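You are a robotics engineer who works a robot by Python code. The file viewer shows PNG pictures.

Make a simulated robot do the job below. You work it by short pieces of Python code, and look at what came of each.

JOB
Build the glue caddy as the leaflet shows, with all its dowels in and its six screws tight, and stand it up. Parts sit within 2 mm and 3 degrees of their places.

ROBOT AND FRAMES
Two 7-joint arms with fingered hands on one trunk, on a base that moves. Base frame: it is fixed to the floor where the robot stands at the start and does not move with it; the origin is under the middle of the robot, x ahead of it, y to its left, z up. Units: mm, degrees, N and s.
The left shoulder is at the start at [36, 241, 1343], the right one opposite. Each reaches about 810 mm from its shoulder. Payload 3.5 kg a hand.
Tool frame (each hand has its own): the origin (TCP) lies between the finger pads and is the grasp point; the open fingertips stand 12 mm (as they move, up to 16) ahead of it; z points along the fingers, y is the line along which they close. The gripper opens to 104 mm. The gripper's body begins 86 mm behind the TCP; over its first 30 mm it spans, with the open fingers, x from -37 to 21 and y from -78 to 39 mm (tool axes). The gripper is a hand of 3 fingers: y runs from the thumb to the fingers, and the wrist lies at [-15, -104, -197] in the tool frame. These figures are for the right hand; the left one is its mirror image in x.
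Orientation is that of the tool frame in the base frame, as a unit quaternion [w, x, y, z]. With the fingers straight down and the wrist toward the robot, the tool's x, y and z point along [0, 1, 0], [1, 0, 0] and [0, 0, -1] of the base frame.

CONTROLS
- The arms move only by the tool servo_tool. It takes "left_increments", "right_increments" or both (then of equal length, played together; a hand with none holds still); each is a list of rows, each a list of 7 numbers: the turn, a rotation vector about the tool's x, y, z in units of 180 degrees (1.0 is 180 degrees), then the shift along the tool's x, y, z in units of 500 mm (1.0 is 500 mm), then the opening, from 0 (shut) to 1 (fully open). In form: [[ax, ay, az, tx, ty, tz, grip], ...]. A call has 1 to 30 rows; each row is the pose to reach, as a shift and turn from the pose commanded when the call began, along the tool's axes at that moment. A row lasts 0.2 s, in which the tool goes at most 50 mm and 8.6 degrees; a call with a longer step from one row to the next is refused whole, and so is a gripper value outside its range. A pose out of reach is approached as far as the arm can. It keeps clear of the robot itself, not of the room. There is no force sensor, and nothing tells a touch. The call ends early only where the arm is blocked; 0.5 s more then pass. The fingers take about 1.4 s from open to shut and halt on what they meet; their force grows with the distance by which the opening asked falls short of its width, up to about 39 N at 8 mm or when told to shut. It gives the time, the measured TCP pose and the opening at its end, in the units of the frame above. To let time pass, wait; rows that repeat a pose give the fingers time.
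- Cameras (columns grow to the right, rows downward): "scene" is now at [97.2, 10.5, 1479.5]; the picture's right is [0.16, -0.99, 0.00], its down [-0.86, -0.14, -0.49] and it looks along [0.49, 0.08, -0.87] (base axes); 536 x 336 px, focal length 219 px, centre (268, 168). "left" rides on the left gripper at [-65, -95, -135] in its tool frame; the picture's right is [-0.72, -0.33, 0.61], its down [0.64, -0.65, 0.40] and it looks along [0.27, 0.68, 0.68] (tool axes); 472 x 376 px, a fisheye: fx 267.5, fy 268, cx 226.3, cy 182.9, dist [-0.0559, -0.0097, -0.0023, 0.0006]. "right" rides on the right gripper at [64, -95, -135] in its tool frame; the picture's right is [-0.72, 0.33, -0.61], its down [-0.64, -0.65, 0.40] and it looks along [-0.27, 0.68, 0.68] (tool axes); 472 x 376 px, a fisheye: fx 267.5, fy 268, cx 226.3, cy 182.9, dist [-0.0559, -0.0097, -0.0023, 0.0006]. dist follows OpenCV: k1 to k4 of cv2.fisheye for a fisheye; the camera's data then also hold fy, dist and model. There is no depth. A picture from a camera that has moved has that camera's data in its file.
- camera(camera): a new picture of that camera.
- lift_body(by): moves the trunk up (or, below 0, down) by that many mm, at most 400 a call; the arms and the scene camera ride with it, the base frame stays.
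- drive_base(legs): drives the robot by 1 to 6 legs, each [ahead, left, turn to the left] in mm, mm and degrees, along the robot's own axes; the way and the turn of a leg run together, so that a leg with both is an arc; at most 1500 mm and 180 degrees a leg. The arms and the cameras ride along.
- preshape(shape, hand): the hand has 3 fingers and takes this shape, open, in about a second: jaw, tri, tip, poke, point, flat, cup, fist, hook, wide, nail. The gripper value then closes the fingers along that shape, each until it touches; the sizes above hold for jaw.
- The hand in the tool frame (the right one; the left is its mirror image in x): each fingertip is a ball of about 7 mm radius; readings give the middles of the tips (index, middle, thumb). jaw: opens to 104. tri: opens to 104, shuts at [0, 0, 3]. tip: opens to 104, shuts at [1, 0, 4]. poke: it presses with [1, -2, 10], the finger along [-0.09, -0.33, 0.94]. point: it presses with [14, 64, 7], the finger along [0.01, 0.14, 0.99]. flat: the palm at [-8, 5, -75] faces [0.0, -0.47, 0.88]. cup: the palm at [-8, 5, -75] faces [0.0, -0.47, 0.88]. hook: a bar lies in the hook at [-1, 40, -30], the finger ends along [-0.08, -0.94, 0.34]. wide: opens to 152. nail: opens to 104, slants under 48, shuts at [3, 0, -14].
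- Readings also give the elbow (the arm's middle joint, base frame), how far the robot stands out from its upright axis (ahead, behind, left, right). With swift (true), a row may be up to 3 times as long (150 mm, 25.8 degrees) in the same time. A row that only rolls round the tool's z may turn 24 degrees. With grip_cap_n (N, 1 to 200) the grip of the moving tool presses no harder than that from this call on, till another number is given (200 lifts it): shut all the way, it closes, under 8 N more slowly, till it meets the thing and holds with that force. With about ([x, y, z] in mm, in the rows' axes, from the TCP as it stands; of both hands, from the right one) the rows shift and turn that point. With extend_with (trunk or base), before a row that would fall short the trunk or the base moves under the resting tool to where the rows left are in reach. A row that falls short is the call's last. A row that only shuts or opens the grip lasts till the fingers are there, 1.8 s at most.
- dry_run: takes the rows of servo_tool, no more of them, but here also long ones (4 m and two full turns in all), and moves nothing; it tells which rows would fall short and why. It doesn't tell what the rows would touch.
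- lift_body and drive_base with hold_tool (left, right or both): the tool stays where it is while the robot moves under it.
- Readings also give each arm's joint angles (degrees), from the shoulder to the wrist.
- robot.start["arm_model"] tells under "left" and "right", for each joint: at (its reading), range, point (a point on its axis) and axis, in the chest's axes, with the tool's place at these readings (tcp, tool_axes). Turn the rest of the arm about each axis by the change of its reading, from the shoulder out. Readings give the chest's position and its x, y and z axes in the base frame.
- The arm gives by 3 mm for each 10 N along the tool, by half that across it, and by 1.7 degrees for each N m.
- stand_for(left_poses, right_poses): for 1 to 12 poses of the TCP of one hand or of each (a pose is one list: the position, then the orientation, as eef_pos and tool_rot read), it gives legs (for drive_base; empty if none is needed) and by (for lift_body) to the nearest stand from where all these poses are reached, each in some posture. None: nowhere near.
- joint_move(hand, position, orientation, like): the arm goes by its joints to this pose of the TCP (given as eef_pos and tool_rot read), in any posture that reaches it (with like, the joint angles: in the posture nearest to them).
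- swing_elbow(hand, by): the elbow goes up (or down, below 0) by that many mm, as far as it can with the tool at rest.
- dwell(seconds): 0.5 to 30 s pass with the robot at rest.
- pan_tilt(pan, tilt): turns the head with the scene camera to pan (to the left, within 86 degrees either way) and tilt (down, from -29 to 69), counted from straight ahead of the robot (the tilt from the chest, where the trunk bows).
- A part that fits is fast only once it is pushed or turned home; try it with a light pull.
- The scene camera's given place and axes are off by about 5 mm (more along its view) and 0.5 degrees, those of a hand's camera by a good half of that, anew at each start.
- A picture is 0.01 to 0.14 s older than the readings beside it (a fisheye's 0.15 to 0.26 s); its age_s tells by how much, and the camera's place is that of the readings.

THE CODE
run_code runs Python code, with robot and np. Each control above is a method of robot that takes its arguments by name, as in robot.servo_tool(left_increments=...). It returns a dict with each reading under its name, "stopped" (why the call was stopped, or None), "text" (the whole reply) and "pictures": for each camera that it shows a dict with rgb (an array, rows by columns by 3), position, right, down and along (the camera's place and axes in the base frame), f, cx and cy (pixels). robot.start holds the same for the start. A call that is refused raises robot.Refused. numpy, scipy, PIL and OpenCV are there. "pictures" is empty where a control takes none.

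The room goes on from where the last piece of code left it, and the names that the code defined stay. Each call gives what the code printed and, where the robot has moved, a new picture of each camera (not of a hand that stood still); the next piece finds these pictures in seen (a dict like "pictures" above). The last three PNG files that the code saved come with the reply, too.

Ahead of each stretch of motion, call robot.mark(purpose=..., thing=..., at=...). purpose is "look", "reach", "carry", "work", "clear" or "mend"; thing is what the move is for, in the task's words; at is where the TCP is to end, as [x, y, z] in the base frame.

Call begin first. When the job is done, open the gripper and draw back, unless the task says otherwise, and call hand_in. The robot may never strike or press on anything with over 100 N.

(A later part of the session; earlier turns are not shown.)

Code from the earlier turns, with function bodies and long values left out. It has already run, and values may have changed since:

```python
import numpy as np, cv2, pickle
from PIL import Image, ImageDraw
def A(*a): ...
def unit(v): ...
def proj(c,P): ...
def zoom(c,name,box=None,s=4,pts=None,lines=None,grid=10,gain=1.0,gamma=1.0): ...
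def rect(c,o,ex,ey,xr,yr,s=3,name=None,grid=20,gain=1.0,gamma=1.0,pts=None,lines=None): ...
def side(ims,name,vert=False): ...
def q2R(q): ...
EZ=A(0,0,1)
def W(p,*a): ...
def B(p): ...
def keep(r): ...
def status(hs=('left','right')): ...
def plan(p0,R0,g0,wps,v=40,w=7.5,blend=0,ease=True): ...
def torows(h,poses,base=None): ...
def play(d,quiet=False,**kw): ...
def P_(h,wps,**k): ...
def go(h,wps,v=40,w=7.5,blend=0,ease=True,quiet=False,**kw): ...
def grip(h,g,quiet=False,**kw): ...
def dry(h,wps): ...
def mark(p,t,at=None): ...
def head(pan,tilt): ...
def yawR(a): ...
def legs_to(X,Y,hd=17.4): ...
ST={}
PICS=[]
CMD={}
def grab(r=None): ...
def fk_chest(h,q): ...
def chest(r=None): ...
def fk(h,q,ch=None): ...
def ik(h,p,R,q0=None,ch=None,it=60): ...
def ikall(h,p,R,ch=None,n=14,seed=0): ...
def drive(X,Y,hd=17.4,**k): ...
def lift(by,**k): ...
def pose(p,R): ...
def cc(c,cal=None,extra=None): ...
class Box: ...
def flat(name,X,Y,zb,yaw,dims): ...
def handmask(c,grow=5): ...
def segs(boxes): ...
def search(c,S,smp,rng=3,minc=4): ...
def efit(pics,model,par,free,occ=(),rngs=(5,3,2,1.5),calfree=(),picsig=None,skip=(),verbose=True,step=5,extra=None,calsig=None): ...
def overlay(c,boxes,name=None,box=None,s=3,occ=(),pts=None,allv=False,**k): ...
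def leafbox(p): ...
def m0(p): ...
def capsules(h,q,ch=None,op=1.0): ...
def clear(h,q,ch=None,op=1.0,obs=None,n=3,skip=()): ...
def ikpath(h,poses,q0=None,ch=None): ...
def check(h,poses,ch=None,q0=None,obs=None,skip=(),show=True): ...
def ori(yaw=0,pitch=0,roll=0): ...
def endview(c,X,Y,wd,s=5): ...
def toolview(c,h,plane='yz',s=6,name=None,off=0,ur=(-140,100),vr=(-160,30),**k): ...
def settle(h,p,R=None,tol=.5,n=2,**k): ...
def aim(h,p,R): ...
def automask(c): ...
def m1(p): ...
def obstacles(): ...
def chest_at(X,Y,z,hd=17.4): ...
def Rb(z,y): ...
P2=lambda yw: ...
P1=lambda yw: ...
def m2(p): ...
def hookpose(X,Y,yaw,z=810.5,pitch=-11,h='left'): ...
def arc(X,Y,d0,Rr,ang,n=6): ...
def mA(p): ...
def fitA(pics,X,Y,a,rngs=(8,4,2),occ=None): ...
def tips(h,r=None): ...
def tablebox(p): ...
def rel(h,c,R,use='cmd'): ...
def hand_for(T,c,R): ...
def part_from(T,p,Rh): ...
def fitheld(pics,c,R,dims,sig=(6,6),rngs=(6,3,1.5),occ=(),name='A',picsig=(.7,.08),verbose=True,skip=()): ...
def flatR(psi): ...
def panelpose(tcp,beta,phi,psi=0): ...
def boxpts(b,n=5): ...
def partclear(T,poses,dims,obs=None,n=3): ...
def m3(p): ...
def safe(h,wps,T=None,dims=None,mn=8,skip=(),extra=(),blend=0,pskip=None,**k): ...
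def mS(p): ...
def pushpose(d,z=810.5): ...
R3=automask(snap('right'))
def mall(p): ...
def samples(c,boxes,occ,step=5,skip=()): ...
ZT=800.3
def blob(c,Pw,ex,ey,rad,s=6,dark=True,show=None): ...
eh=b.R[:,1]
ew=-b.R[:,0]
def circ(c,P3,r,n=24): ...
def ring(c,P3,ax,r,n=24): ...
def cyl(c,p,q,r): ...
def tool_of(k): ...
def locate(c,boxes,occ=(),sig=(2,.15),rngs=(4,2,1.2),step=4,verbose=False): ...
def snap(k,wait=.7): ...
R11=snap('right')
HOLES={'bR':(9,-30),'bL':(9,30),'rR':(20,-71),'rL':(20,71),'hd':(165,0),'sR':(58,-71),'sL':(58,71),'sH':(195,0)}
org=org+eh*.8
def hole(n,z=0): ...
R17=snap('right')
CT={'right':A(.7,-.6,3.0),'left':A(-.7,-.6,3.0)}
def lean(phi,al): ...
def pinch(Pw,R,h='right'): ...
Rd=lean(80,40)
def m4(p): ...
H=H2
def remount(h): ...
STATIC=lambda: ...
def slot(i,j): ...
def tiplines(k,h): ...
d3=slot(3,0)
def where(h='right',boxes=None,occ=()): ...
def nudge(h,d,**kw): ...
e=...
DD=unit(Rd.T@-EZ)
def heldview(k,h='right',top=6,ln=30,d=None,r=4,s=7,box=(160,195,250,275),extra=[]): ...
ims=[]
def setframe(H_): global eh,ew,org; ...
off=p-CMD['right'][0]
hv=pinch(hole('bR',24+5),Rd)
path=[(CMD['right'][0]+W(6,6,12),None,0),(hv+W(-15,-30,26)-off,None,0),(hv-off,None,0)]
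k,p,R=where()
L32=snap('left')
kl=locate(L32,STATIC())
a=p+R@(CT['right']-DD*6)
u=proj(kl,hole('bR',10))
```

```python
import time
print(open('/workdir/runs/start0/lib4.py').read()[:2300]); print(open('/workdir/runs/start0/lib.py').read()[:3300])
status()
c=snap('right'); cl=snap('left'); cs=snap('scene')
side([Image.fromarray(c['rgb']).resize((944,752)),Image.fromarray(cl['rgb']).resize((944,752))],'a.png'); Image.fromarray(cs['rgb']).resize((1608,1008)).save('b.png')
```

```text
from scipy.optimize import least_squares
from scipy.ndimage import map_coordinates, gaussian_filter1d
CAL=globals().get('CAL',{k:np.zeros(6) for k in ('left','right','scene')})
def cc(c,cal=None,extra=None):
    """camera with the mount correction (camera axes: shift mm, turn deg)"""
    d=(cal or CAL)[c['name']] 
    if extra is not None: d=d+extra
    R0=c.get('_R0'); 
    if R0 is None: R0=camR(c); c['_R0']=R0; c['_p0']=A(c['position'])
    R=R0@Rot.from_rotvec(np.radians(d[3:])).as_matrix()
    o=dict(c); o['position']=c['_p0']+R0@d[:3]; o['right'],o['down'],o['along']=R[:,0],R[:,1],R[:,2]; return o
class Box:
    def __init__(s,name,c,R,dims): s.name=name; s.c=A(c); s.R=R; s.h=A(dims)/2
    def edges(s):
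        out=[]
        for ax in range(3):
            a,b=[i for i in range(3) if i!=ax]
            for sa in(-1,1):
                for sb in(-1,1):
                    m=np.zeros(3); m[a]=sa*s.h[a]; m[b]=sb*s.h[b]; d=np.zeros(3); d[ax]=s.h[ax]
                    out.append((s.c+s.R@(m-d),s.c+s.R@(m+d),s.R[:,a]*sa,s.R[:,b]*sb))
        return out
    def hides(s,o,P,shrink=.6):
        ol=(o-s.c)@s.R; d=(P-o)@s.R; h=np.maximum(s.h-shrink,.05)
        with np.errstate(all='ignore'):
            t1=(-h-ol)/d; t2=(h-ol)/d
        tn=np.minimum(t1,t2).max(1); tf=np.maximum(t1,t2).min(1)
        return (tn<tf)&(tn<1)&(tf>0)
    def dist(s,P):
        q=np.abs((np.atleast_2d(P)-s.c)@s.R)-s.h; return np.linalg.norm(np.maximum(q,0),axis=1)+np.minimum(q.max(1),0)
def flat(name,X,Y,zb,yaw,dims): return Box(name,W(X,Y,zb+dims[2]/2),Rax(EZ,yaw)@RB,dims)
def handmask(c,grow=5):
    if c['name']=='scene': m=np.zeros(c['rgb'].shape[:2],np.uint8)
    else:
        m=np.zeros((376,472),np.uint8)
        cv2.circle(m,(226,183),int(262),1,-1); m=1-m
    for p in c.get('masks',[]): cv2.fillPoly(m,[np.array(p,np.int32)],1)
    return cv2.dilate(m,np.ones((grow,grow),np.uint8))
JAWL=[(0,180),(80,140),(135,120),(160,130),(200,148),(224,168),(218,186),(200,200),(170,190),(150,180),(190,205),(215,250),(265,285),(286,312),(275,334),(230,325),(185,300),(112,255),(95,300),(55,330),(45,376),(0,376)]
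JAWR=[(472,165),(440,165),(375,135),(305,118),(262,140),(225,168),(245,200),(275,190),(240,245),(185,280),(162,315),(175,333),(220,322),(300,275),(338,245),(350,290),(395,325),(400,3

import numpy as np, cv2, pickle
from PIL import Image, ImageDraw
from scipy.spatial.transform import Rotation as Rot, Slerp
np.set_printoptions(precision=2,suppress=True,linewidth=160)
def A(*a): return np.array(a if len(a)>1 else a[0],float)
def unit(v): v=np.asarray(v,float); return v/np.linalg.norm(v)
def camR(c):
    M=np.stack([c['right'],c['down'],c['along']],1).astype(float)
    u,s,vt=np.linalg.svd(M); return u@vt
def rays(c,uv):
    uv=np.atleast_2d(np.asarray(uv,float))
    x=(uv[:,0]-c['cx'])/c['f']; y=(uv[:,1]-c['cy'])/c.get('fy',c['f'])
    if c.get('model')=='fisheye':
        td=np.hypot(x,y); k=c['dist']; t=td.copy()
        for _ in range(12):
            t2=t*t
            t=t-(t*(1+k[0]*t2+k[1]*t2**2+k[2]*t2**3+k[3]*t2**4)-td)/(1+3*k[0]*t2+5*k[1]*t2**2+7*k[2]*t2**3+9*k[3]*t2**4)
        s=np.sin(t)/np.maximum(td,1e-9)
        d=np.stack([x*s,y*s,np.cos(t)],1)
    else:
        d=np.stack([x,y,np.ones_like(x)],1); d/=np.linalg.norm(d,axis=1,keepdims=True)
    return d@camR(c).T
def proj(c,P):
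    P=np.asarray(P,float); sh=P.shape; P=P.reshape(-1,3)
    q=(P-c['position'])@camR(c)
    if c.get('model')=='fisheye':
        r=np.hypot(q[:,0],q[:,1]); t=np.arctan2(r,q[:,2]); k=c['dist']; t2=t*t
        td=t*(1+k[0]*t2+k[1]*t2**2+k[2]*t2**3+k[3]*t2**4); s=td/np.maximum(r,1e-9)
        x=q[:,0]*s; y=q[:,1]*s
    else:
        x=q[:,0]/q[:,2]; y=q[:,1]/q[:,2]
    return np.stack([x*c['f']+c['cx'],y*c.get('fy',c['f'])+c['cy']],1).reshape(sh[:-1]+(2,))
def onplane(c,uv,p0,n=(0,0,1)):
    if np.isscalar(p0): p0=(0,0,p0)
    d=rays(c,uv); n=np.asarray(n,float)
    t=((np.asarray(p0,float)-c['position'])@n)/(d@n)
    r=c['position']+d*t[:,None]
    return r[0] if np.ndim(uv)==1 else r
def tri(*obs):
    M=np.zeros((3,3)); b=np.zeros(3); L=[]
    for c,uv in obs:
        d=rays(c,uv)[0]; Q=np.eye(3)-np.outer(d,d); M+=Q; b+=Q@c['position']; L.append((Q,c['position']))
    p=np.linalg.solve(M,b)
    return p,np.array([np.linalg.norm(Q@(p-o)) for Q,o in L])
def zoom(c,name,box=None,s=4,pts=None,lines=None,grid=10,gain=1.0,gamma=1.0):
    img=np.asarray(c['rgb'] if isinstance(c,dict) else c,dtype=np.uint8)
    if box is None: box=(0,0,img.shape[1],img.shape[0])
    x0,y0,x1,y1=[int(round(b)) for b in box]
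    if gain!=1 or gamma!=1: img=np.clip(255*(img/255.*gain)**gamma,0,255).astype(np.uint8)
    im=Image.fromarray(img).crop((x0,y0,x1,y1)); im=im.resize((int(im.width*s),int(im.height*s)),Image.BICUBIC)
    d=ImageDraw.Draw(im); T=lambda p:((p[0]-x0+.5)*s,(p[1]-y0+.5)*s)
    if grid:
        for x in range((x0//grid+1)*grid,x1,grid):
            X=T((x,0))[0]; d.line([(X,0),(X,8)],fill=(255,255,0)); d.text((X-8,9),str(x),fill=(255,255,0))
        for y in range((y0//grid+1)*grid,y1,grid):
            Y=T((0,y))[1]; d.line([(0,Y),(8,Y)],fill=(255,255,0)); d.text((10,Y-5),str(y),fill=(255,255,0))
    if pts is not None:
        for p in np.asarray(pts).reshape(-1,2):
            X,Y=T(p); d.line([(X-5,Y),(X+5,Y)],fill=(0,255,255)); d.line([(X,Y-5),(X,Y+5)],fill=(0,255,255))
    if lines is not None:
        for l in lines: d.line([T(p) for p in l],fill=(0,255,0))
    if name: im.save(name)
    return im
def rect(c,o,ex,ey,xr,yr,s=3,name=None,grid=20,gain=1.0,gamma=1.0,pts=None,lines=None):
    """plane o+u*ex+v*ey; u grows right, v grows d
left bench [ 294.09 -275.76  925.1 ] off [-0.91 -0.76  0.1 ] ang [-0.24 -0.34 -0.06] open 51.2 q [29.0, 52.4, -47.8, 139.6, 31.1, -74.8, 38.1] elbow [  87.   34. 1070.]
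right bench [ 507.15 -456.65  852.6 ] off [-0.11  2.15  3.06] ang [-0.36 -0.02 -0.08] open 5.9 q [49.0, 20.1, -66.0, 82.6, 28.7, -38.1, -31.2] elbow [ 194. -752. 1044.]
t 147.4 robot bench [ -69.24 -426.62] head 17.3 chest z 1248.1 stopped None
at 147 s; pictures: a.png, b.png
```

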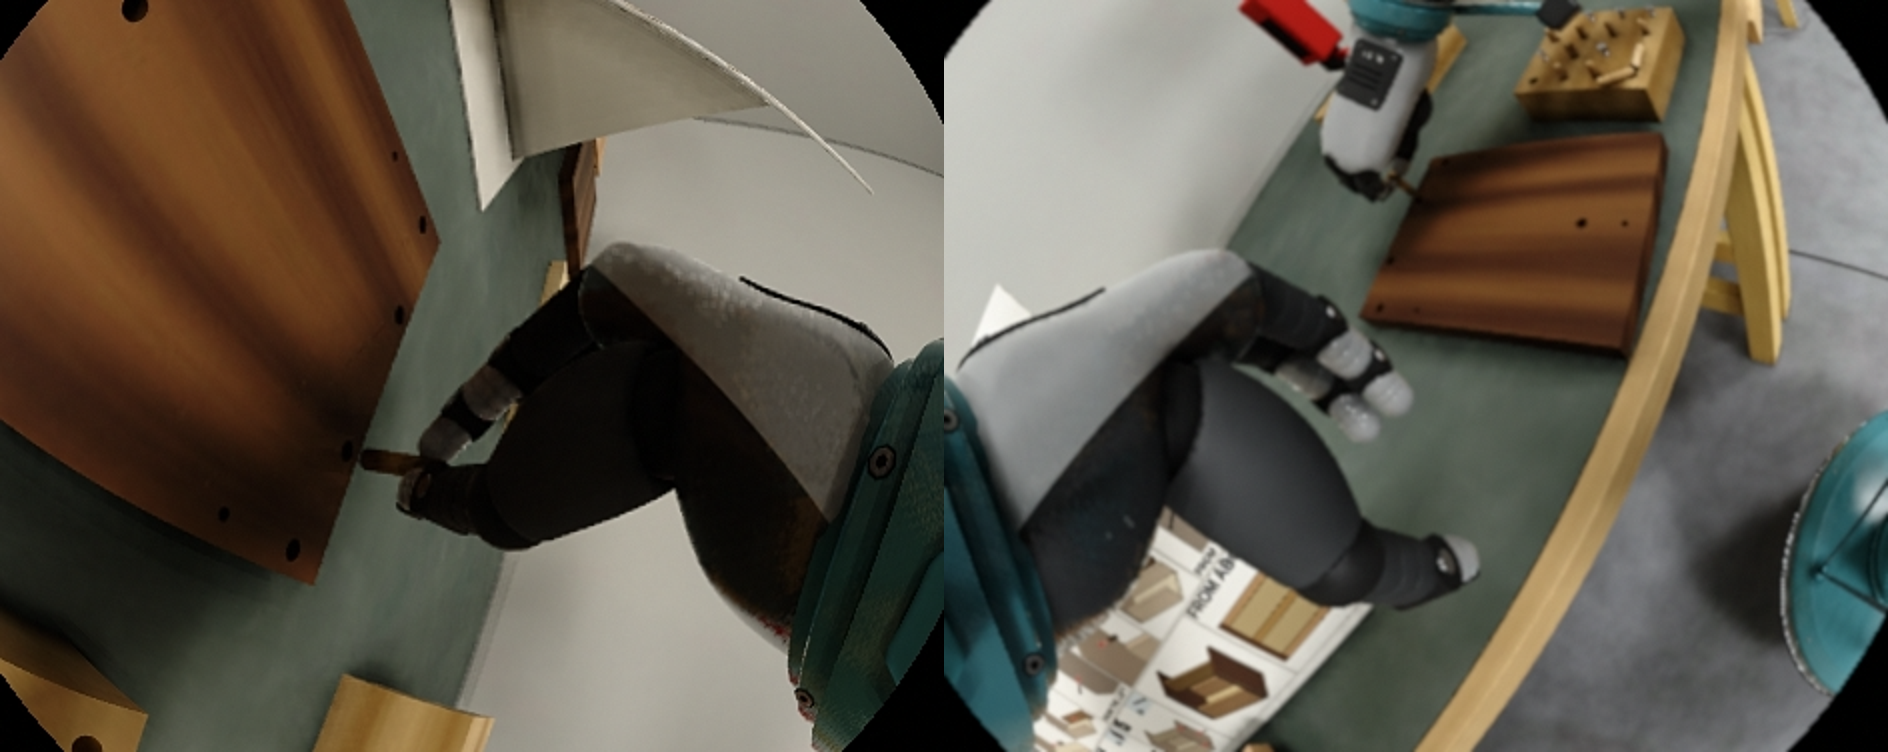

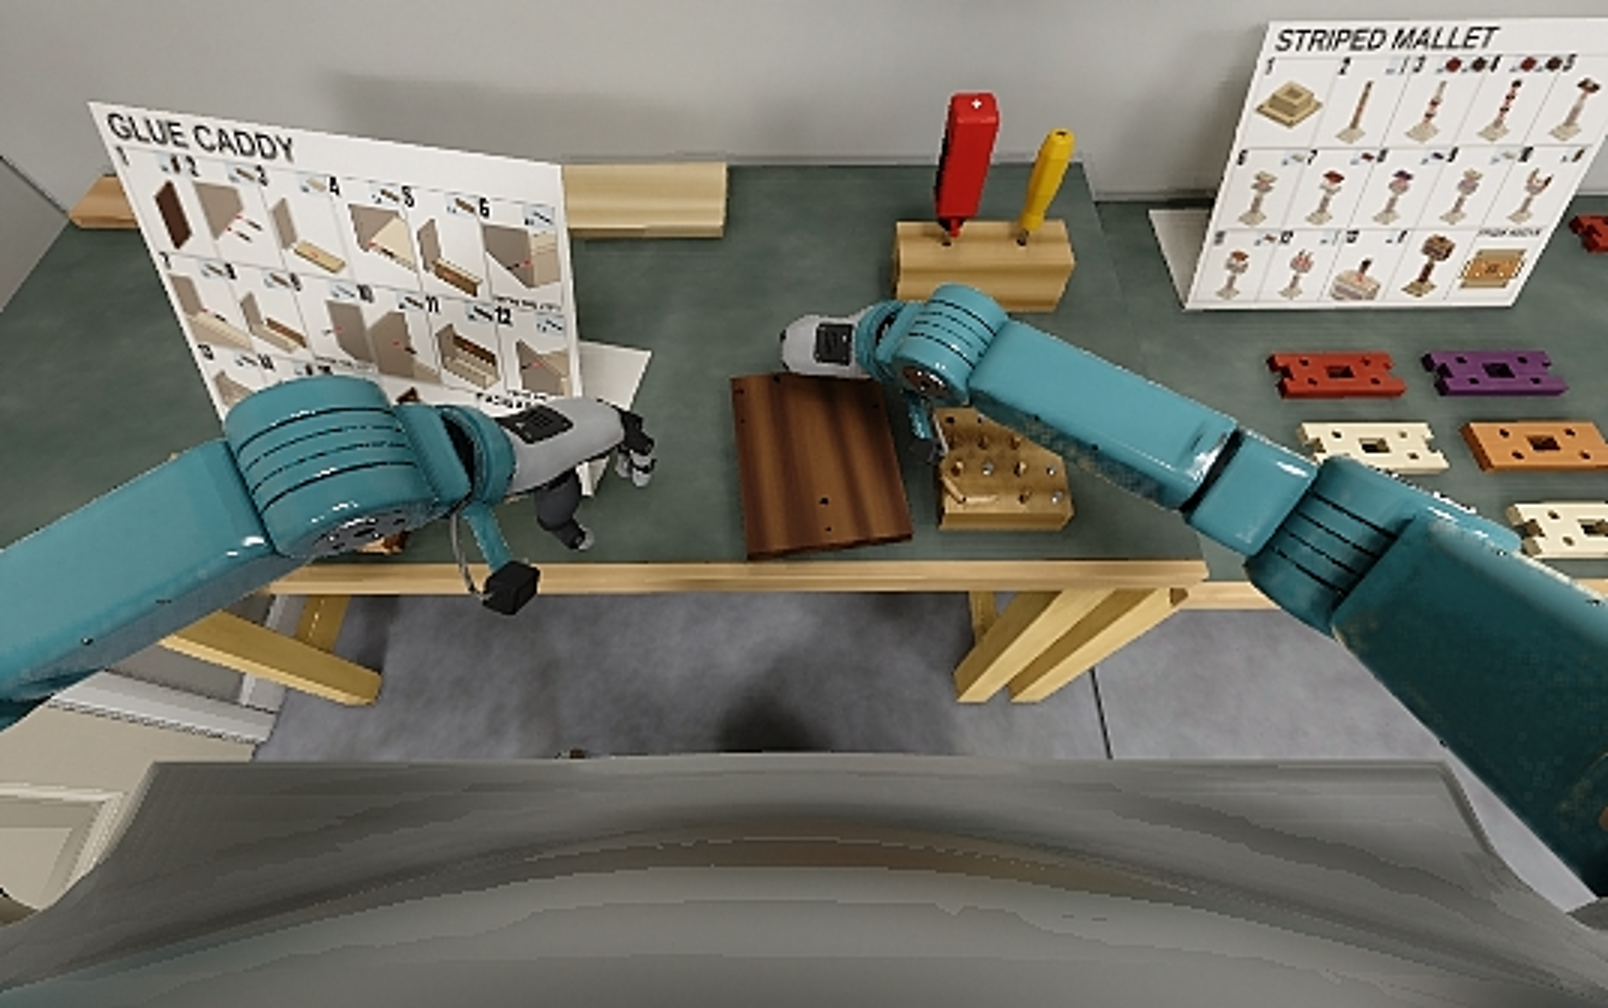

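```python
mark('carry','dowel',pinch(hole('bR',14),Rd))
nudge('right',W(.2,1.9,-5))
k,p,R=where()
print(B(p+R@CT['right']-hole('bR')), B(R@DD))
cl=cc(snap('left'))
a=p+R@(CT['right']-DD*6); 
uv=proj(cl,hole('bR',10))
side([heldview(k,extra=[ring(k,hole('bR'),EZ,4)]),heldview(k,ln=.1,r=.1),zoom(cl,None,(uv[0]-30,uv[1]-30,uv[0]+30,uv[1]+30),9,lines=[ring(cl,hole('bR'),EZ,4)],gamma=.6)],'a.png')
status(['right'])
```

```text
[ 1.01  2.23 26.65] [ 0. -0. -1.]
right bench [ 508.12 -456.23  846.  ] off [0.66 0.67 1.46] ang [-0.22 -0.05 -0.15] open 5.9 q [48.7, 19.6, -66.1, 81.5, 28.4, -37.2, -31.3] elbow [ 192. -748. 1040.]
t 148.0 robot bench [ -69.24 -426.62] head 17.3 chest z 1248.2 stopped None
at 148 s; pictures: scene, right, a.png
```

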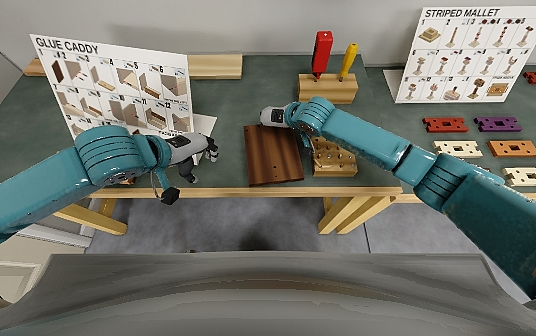

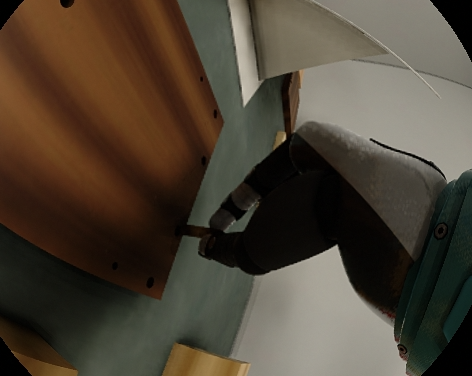

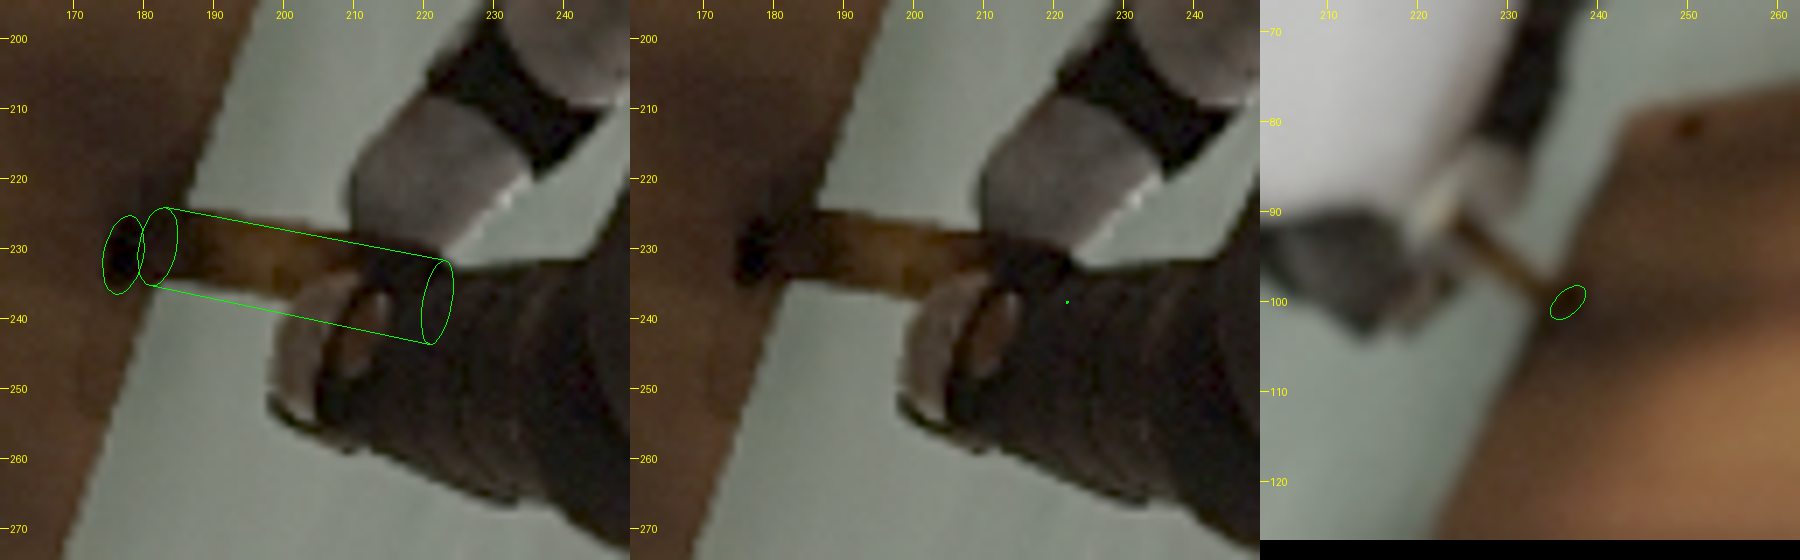

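```python
rp=[c for c in PICS if c['name']=='right'][-6:]
for c in rp:
    if 'masks' not in c: automask(c)
    for sig in [(2,.15),(3,.4)]:
        k=locate(c,STATIC(),sig=sig); p,R=tool_of(k)
        print(c['id'],c['t'],B(p+R@CT['right']-hole('bR')),'read',B(A(c['right_eef_pos'])+q2R(c['right_tool_rot'])@CT['right']-hole('bR')),B(R@DD))
k=locate(rp[-1],STATIC(),verbose=True)
overlay(k,STATIC(),'a.png',s=3,gamma=.6,pts=[hole(n) for n in HOLES]);print(B(k['position']-hole('bR')))
```

```text
79 144.0 [ -76.17 -118.81   33.6 ] read [ -75.65 -118.36   34.76] [-0. -0. -1.]
79 144.0 [ -76.16 -118.84   33.6 ] read [ -75.65 -118.36   34.76] [ 0. -0. -1.]
80 144.6 [ -75.91 -118.68   38.09] read [ -75.84 -118.62   40.26] [ 0. -0. -1.]
80 144.6 [ -75.89 -118.71   38.09] read [ -75.84 -118.62   40.26] [ 0. -0. -1.]
81 145.3 [ -75.87 -118.7    46.43] read [ -75.23 -119.02   46.76] [ 0. -0. -1.]
81 145.3 [ -75.87 -118.73   46.42] read [ -75.23 -119.02   46.76] [ 0. -0. -1.]
82 147.4 [-0.16 -1.97 32.39] read [-0.84  1.65 31.56] [-0. -0. -1.]
82 147.4 [ 0.25 -1.38 32.04] read [-0.84  1.65 31.56] [ 0. -0. -1.]
84 147.4 [-0.18 -1.97 32.39] read [-0.84  1.65 31.56] [-0. -0. -1.]
84 147.4 [ 0.26 -1.32 32.02] read [-0.84  1.65 31.56] [ 0. -0. -1.]
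87 148.0 [ 1.01  2.23 26.65] read [ 0.13  2.08 24.96] [ 0. -0. -1.]
87 148.0 [ 0.94  2.2  26.66] read [ 0.13  2.08 24.96] [ 0. -0. -1.]
u=0.00(1.00)
resid [(87, 146, 0.11)]
[-149.53  -65.36   91.19]
at 148 s; pictures: a.png
```

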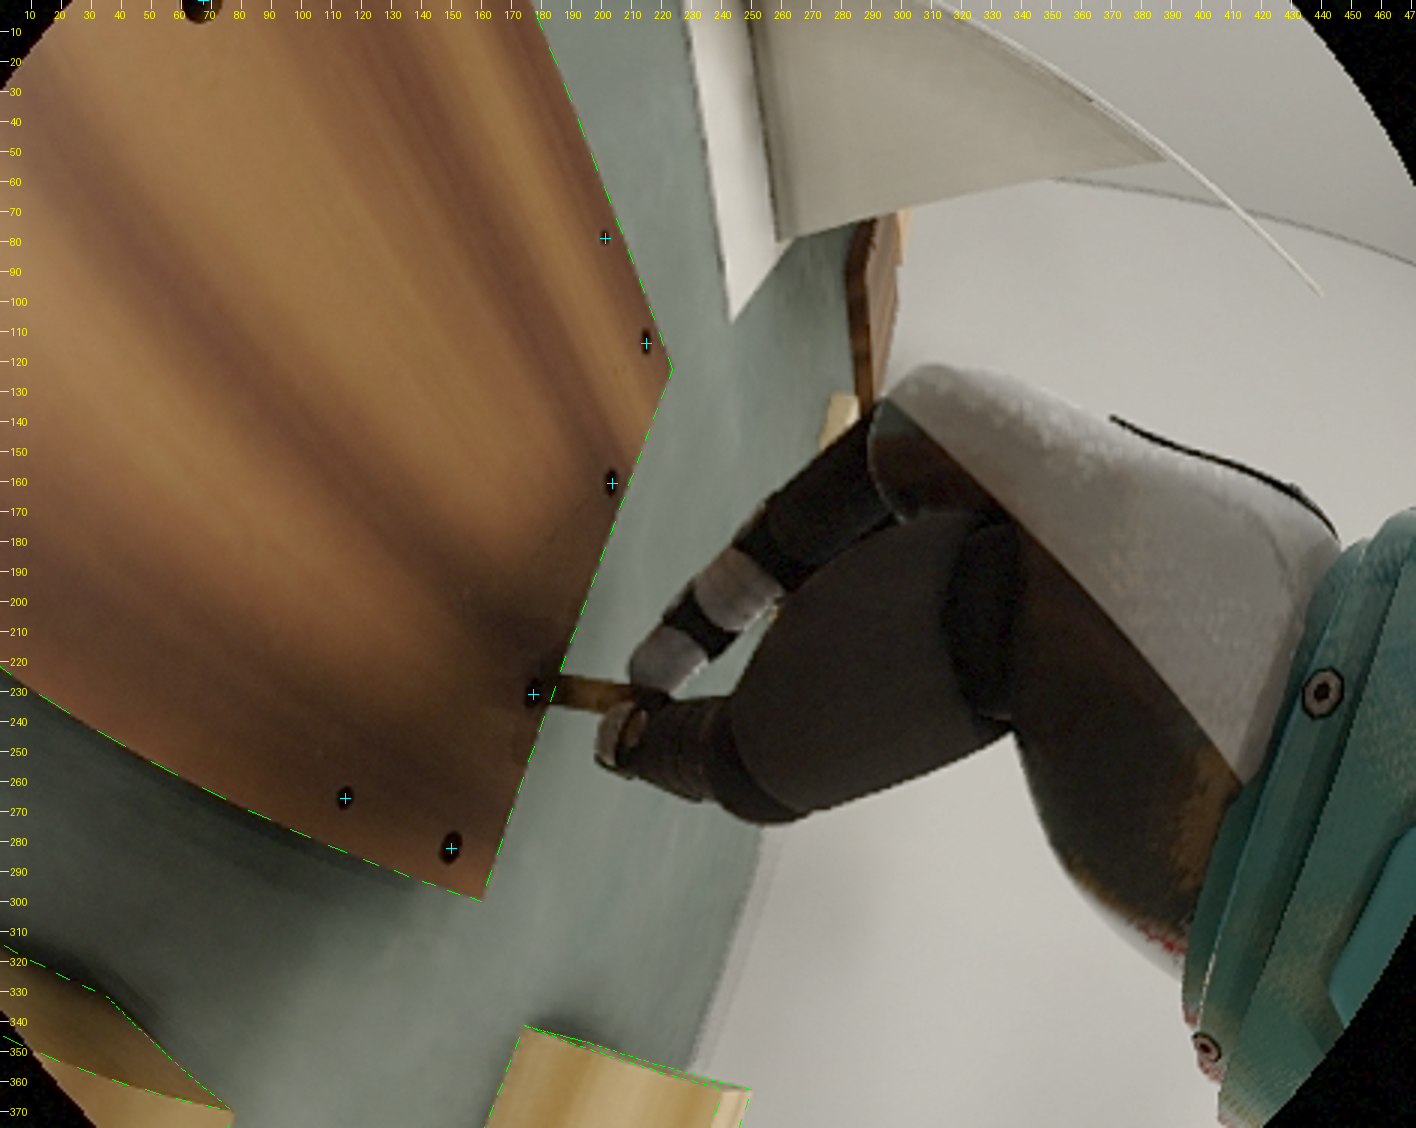

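```python
def where(h='right',boxes=None,occ=(),rngs=(7,4,2,1.2),verbose=False):
    c=snap(h); k=locate(c,boxes or STATIC(),occ=occ,sig=(2.5,.3),rngs=rngs,verbose=verbose); p,R=tool_of(k); return k,p,R
k=locate(PICS[84],STATIC(),sig=(2.5,.3),rngs=(7,4,2,1.2),verbose=True); p,R=tool_of(k); print(B(p+R@CT['right']-hole('bR')))
nudge('right',W(-.9,-2.0,-1))
k,p,R=where(verbose=True)
print(B(p+R@CT['right']-hole('bR')), B(R@DD))
cl=locate(snap('left'),STATIC(),sig=(2.5,.3),rngs=(7,4,2,1.2),verbose=True)
a=p+R@(CT['right']-DD*6); 
uv=proj(cl,hole('bR',10))
side([heldview(k,extra=[ring(k,hole('bR'),EZ,4)]),heldview(k,ln=.1,r=.1),zoom(cl,None,(uv[0]-30,uv[1]-30,uv[0]+30,uv[1]+30),9,lines=[ring(cl,hole('bR'),EZ,4),proj(cl,A([hole('bR'),hole('bR',30)]))],gamma=.6)],'a.png')
status(['right'])
```

```text
u=0.00(1.00)
resid [(84, 143, 0.09)]
[-0.34 -2.04 32.43]
u=0.00(1.00)
resid [(89, 144, 0.1)]
[ 0.95  0.8  23.73] [ 0. -0. -1.]
u=0.00(1.00)
resid [(90, 273, 0.19)]
right bench [ 508.79 -459.79  844.2 ] off [ 2.23 -0.89  0.66] ang [-0.32 -0.14  0.07] open 5.9 q [48.6, 19.9, -66.2, 81.5, 28.5, -36.9, -31.5] elbow [ 192. -746. 1040.]
t 148.6 robot bench [ -69.24 -426.62] head 17.3 chest z 1248.2 stopped None
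at 149 s; pictures: scene, a.png
```

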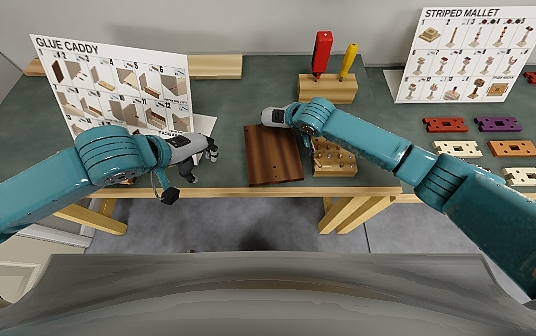

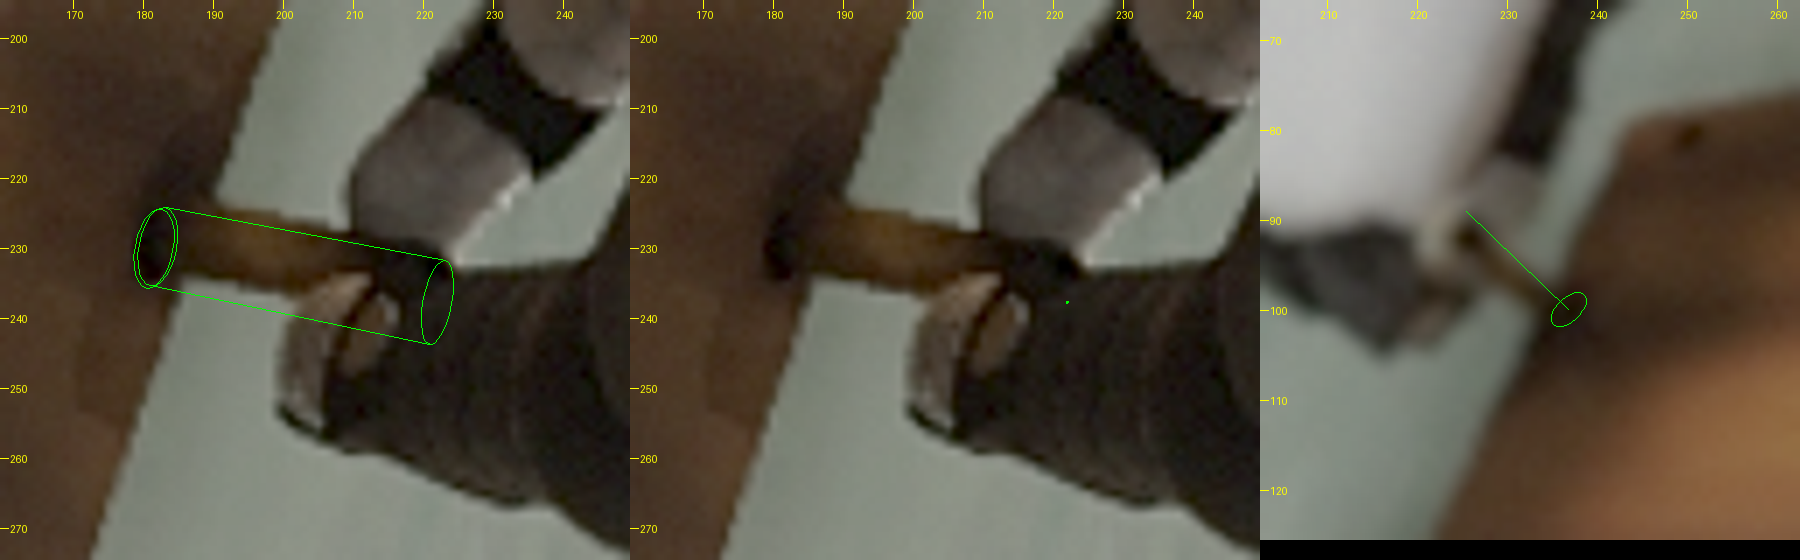

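```python
def axisview(c,P0,ax=EZ,ur=(-12,12),vr=(-6,34),s=14,gamma=.6,**k):
    ax=unit(ax); u=unit(np.cross(P0-c['position'],ax))
    return rect(c,P0,u,-ax,ur,(-vr[1],-vr[0]),s,grid=2,gamma=gamma,**k),u
def profile(c,P0,ax,zs,ur=10):
    ax=unit(ax); u=unit(np.cross(P0-c['position'],ax)); U=np.arange(-ur,ur+.01,.2)
    Pp=P0+A(zs)[:,None,None]*ax+U[None,:,None]*u
    uv=proj(c,Pp).astype(np.float32); return U,cv2.remap(c['rgb'].astype(np.float32),uv[...,0],uv[...,1],cv2.INTER_CUBIC),u
ims=[]
for c_ in (k,cl):
    im,u=axisview(c_,hole('bR'),s=18,lines=[A([hole('bR'),hole('bR',30)])]); ims.append(im); print(c_['name'],'u',B(u),np.linalg.norm(c_['position']-hole('bR')))
    U,pr,u=profile(c_,hole('bR'),EZ,[4,6,8,10,12,14,16,18])
    f=(pr[...,0]-pr[...,1])/(pr.sum(2)+10)
    for z,row in zip([4,6,8,10,12,14,16,18],f):
        th=(row[np.abs(U)<5].max()+np.minimum(row[U<-5].mean(),row[U>5].mean()))/2; m=row>th
        i=np.argmax(np.where(np.abs(U)<4,row,-9)); a_=i;b_=i
        while a_>0 and m[a_-1]: a_-=1
        while b_<len(U)-1 and m[b_+1]: b_+=1
        print(z,round(U[a_],1),round(U[b_],1),round((U[a_]+U[b_])/2,2))
side(ims,'a.png')
```

```text
right u [ 0.41 -0.91  0.  ] 186.05117876120323
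4 -7.8 1.2 -3.3
6 -5.2 1.2 -2.0
8 -5.0 1.2 -1.9
10 -5.2 1.2 -2.0
12 -5.2 1.4 -1.9
14 -5.0 1.2 -1.9
16 -5.0 1.2 -1.9
18 -4.8 0.2 -2.3
left u [-0.46 -0.89  0.  ] 445.2609260314011
4 -3.6 10.0 3.2
6 -4.0 1.6 -1.2
8 -4.2 -0.2 -2.2
10 -4.4 -0.8 -2.6
12 -5.2 -0.6 -2.9
14 -6.0 -0.4 -3.2
16 -6.8 -0.6 -3.7
18 -7.2 -1.0 -4.1
at 149 s; pictures: a.png
```

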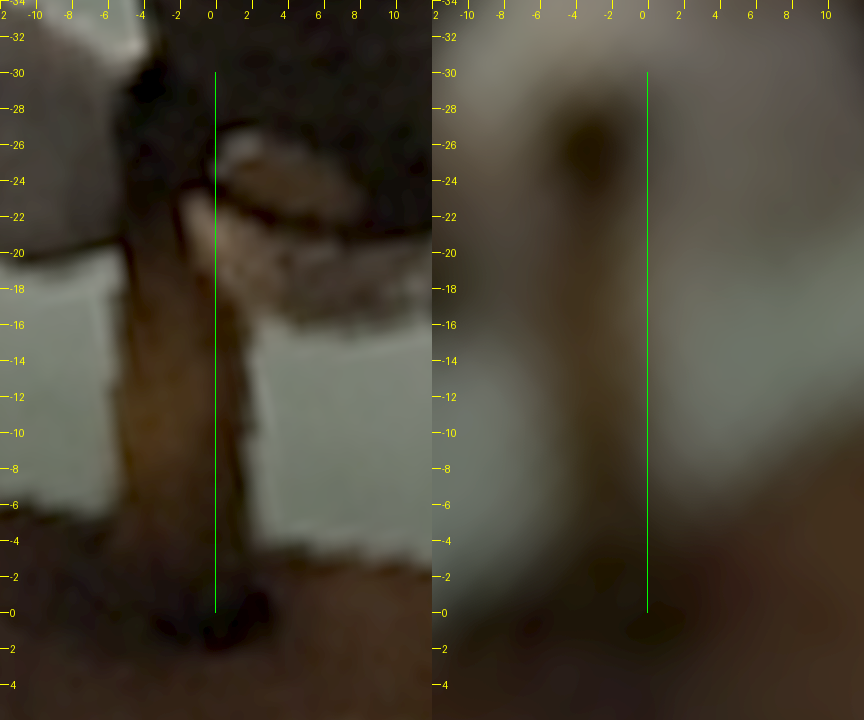

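```python
LOG=[]
def look2(P0,ax=EZ,name='a.png',boxes=None,occ=(),h='right',o='left',s=16,extra=()):
    k,p,R=where(h,boxes,occ)
    cl=locate(snap(o),boxes or STATIC(),occ=occ,sig=(2.5,.3),rngs=(7,4,2,1.2))
    pv=p+R@CT[h]; pc=CMD[h][0]+CMD[h][1]@CT[h]; LOG.append((h,ST['r']['t'],CMD[h],(p,R),ST['r'][h+'_joint angles']))
    print('pinch-target',B(pv-P0),'vis-cmd',B(pv-pc),'open',ST['r'][h+'_opening'],'tips',A(ST['r'][h+'_fingertips']).round(1).tolist())
    ims=[]
    for c_ in (k,cl):
        im,u=axisview(c_,P0,ax,s=s,lines=[A([P0+unit(np.cross(P0-c_['position'],ax))*d,P0+ax*30+unit(np.cross(P0-c_['position'],ax))*d]) for d in (-4,4)]); ims.append(im); print(c_['name'],'u',B(u),end=' ')
    print(); side(ims+list(extra),name); return k,cl,p,R
nudge('right',W(-.8,-1.9,.3))
k,cl,p,R=look2(hole('bR'))
```

```text
pinch-target [ 0.5  -0.39 23.45] vis-cmd [2.73 2.08 0.66] open 3.9 tips [[1.6, 11.0, 4.3], [-7.9, -2.8, -56.0], [0.3, -8.2, 3.7]]
right u [ 0.41 -0.91  0.  ] left u [-0.46 -0.89  0.  ]
at 149 s; pictures: scene, a.png
```

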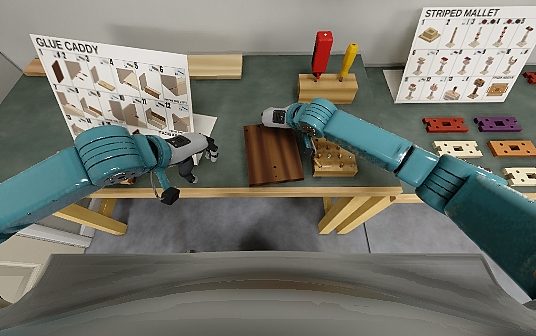

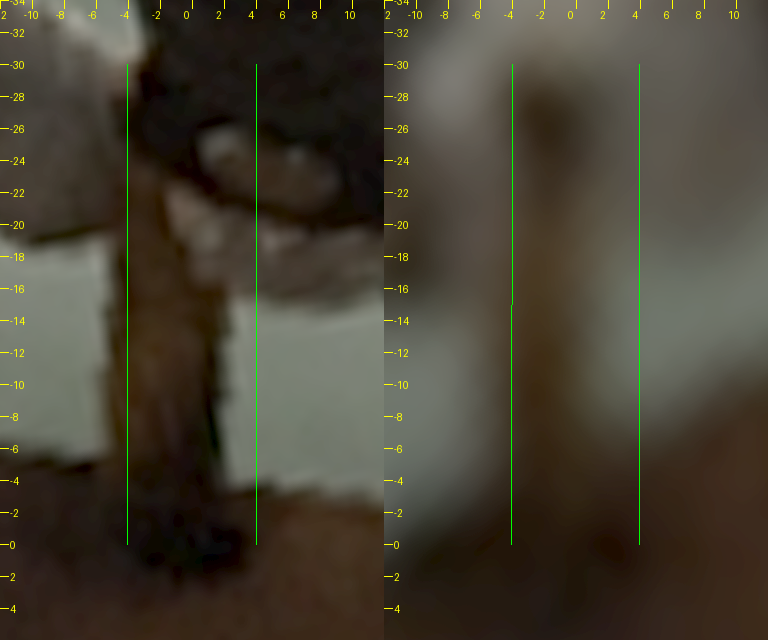

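```python
for c in PICS[78:]:
    if c['name']=='right': print(c['id'],c['t'],c['right_opening'],A(c['right_fingertips'])[[0,2]].round(1).tolist())
nudge('right',W(0,-.6,2.8))
k,cl,p,R=look2(hole('bR'))
```

```text
78 143.1 5.8 [[-0.4, 13.9, 3.7], [-1.7, -8.8, 4.4]]
79 144.0 7.6 [[0.8, 10.7, 4.2], [-0.1, -9.7, 1.7]]
80 144.6 5.7 [[0.8, 10.7, 4.2], [-0.1, -9.7, 1.7]]
81 145.3 6.6 [[0.9, 10.2, 3.7], [-1.1, -8.7, 3.5]]
82 147.4 5.9 [[0.5, 10.9, 2.8], [-1.1, -8.7, 3.5]]
84 147.4 5.9 [[0.5, 10.9, 2.8], [-1.1, -8.7, 3.5]]
87 148.0 5.9 [[0.5, 10.9, 2.8], [-2.4, -9.1, 2.5]]
89 148.6 5.9 [[0.4, 9.8, 3.0], [-1.0, -8.5, 3.4]]
91 149.1 3.9 [[1.6, 11.0, 4.3], [0.3, -8.2, 3.7]]
pinch-target [-1.52 -3.49 23.57] vis-cmd [ 0.71 -0.42 -2.03] open 2.7 tips [[-0.1, 11.2, 4.8], [-7.9, -2.8, -56.0], [0.3, -8.2, 3.7]]
right u [ 0.42 -0.91  0.  ] left u [-0.46 -0.89  0.  ]
at 150 s; pictures: scene, a.png
```

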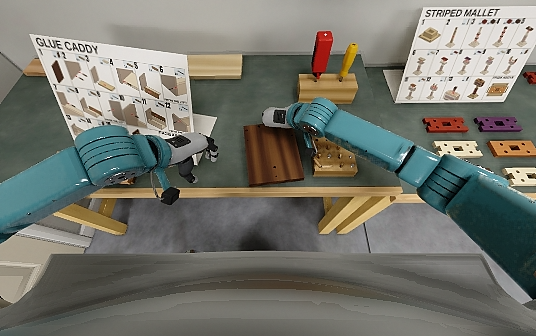

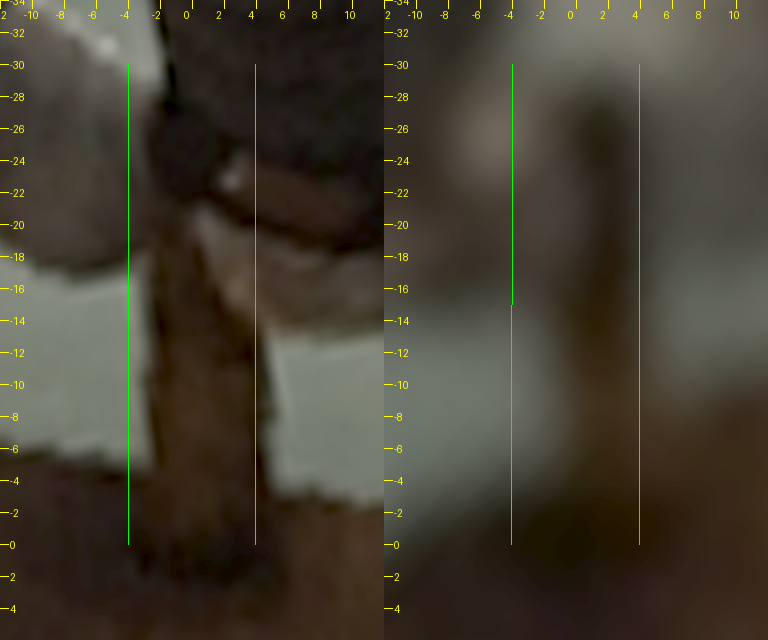

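```python
ims=[]
for i in (84,87,89,91,PICS[k['id']]['id']):
    c=PICS[i]
    ims.append(zoom(c,None,(165,210,225,255),10,gamma=.5,gain=2.0))
side([side(ims[:3],None),side(ims[3:],None)],'a.png',vert=True)
for l in LOG: print(l[1],l[4])
print(ST['r']['text'])
```

```text
149.1 [48.3, 20.4, -66.1, 82.2, 28.5, -36.9, -31.4]
149.8 [48.3, 20.7, -66.1, 82.6, 28.6, -37.2, -31.4]
taken
at 150 s; pictures: a.png
```

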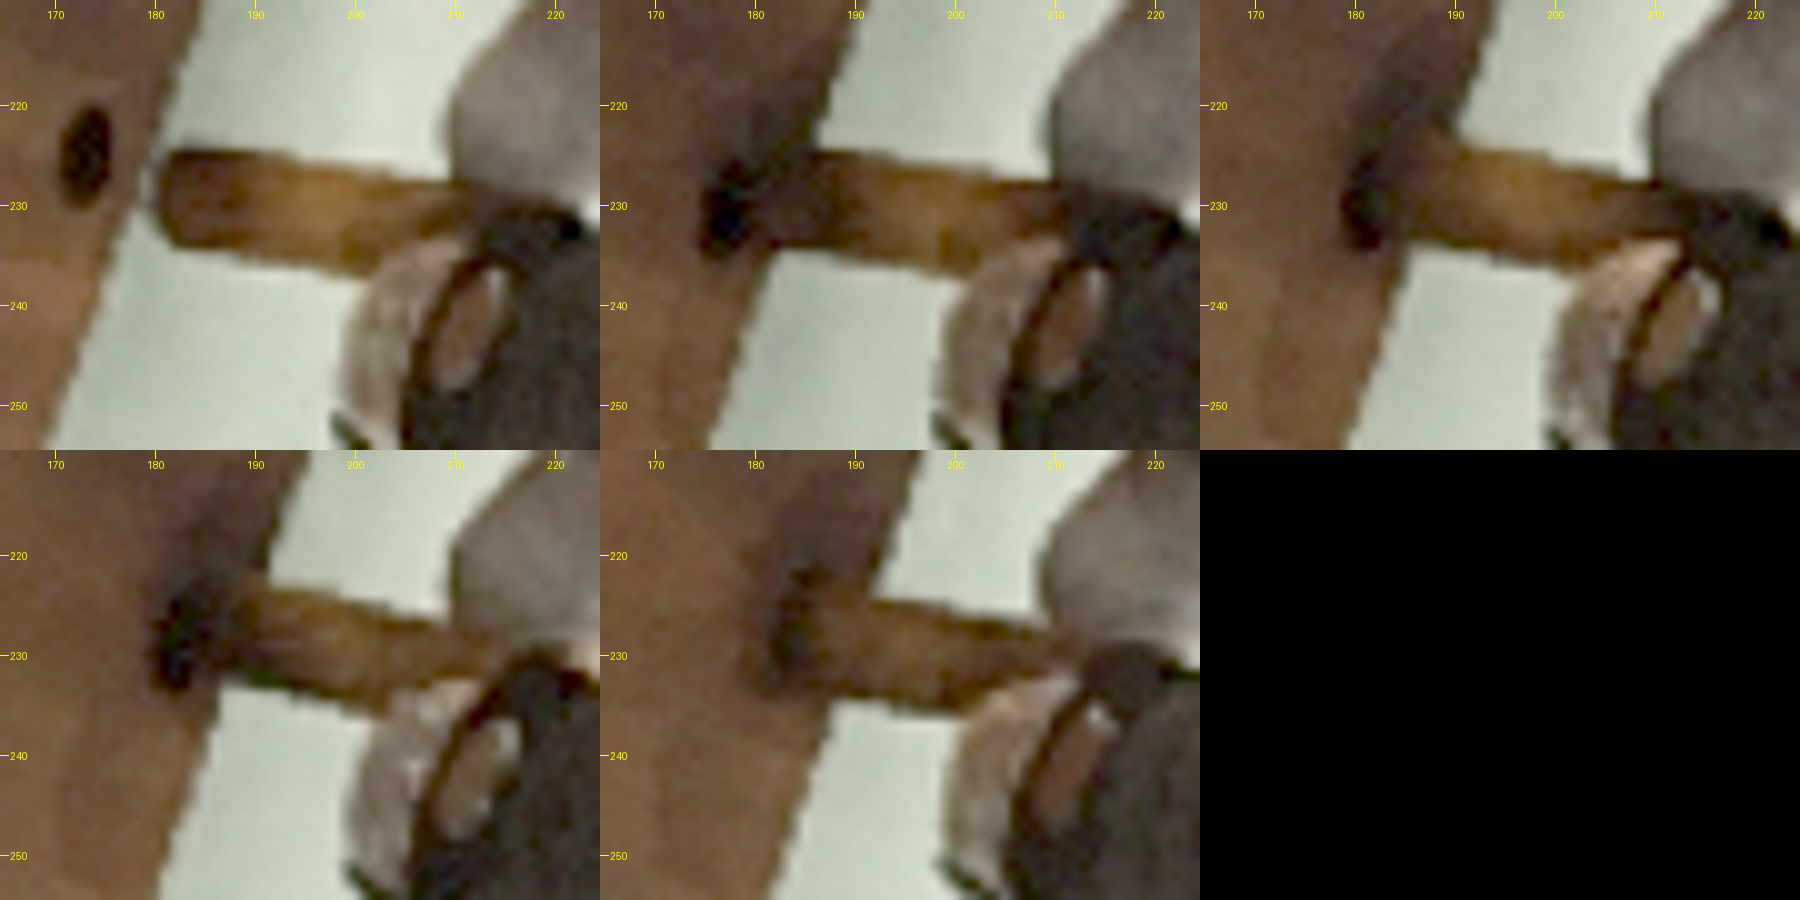

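```python
mark('work','dowel',pinch(hole('bR',14),Rd))
nudge('right',W(0,0,-3.2))
k,cl,p,R=look2(hole('bR'))
zoom(k,'b.png',(165,210,235,255),10,gamma=.5,gain=2.0)
```

```text
pinch-target [-0.94 -3.44 23.83] vis-cmd [ 1.29 -0.37  1.43] open 3.1 tips [[0.5, 10.5, 4.2], [-8.5, -3.7, -54.2], [0.3, -8.2, 3.7]]
right u [ 0.42 -0.91  0.  ] left u [-0.46 -0.89  0.  ]
at 150 s; pictures: scene, a.png, b.png
```

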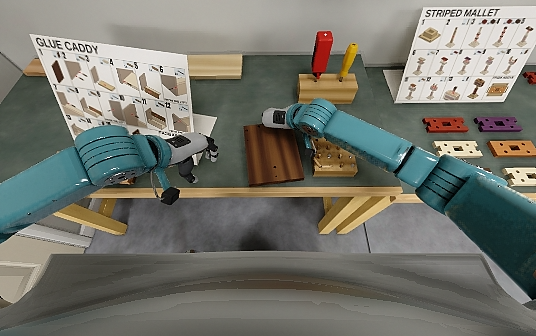

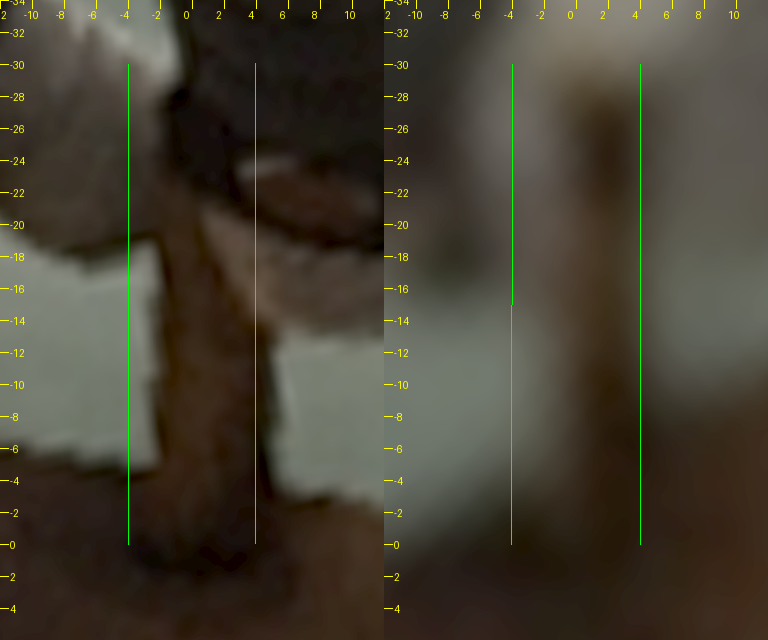

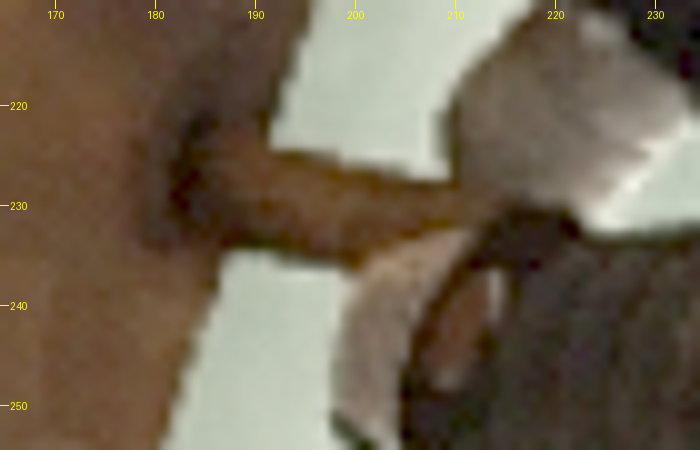

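```python
nudge('right',W(.3,1.6,-1.8))
k,cl,p,R=look2(hole('bR'))
zoom(k,'b.png',(165,210,235,255),10,gamma=.5,gain=2.0)
```

```text
pinch-target [-1.43 -2.11 21.39] vis-cmd [ 0.5  -0.63  0.8 ] open 3.4 tips [[1.1, 10.5, 3.3], [-8.5, -3.7, -54.2], [0.1, -8.4, 3.6]]
right u [ 0.42 -0.91  0.  ] left u [-0.46 -0.89  0.  ]
at 151 s; pictures: scene, a.png, b.png
```

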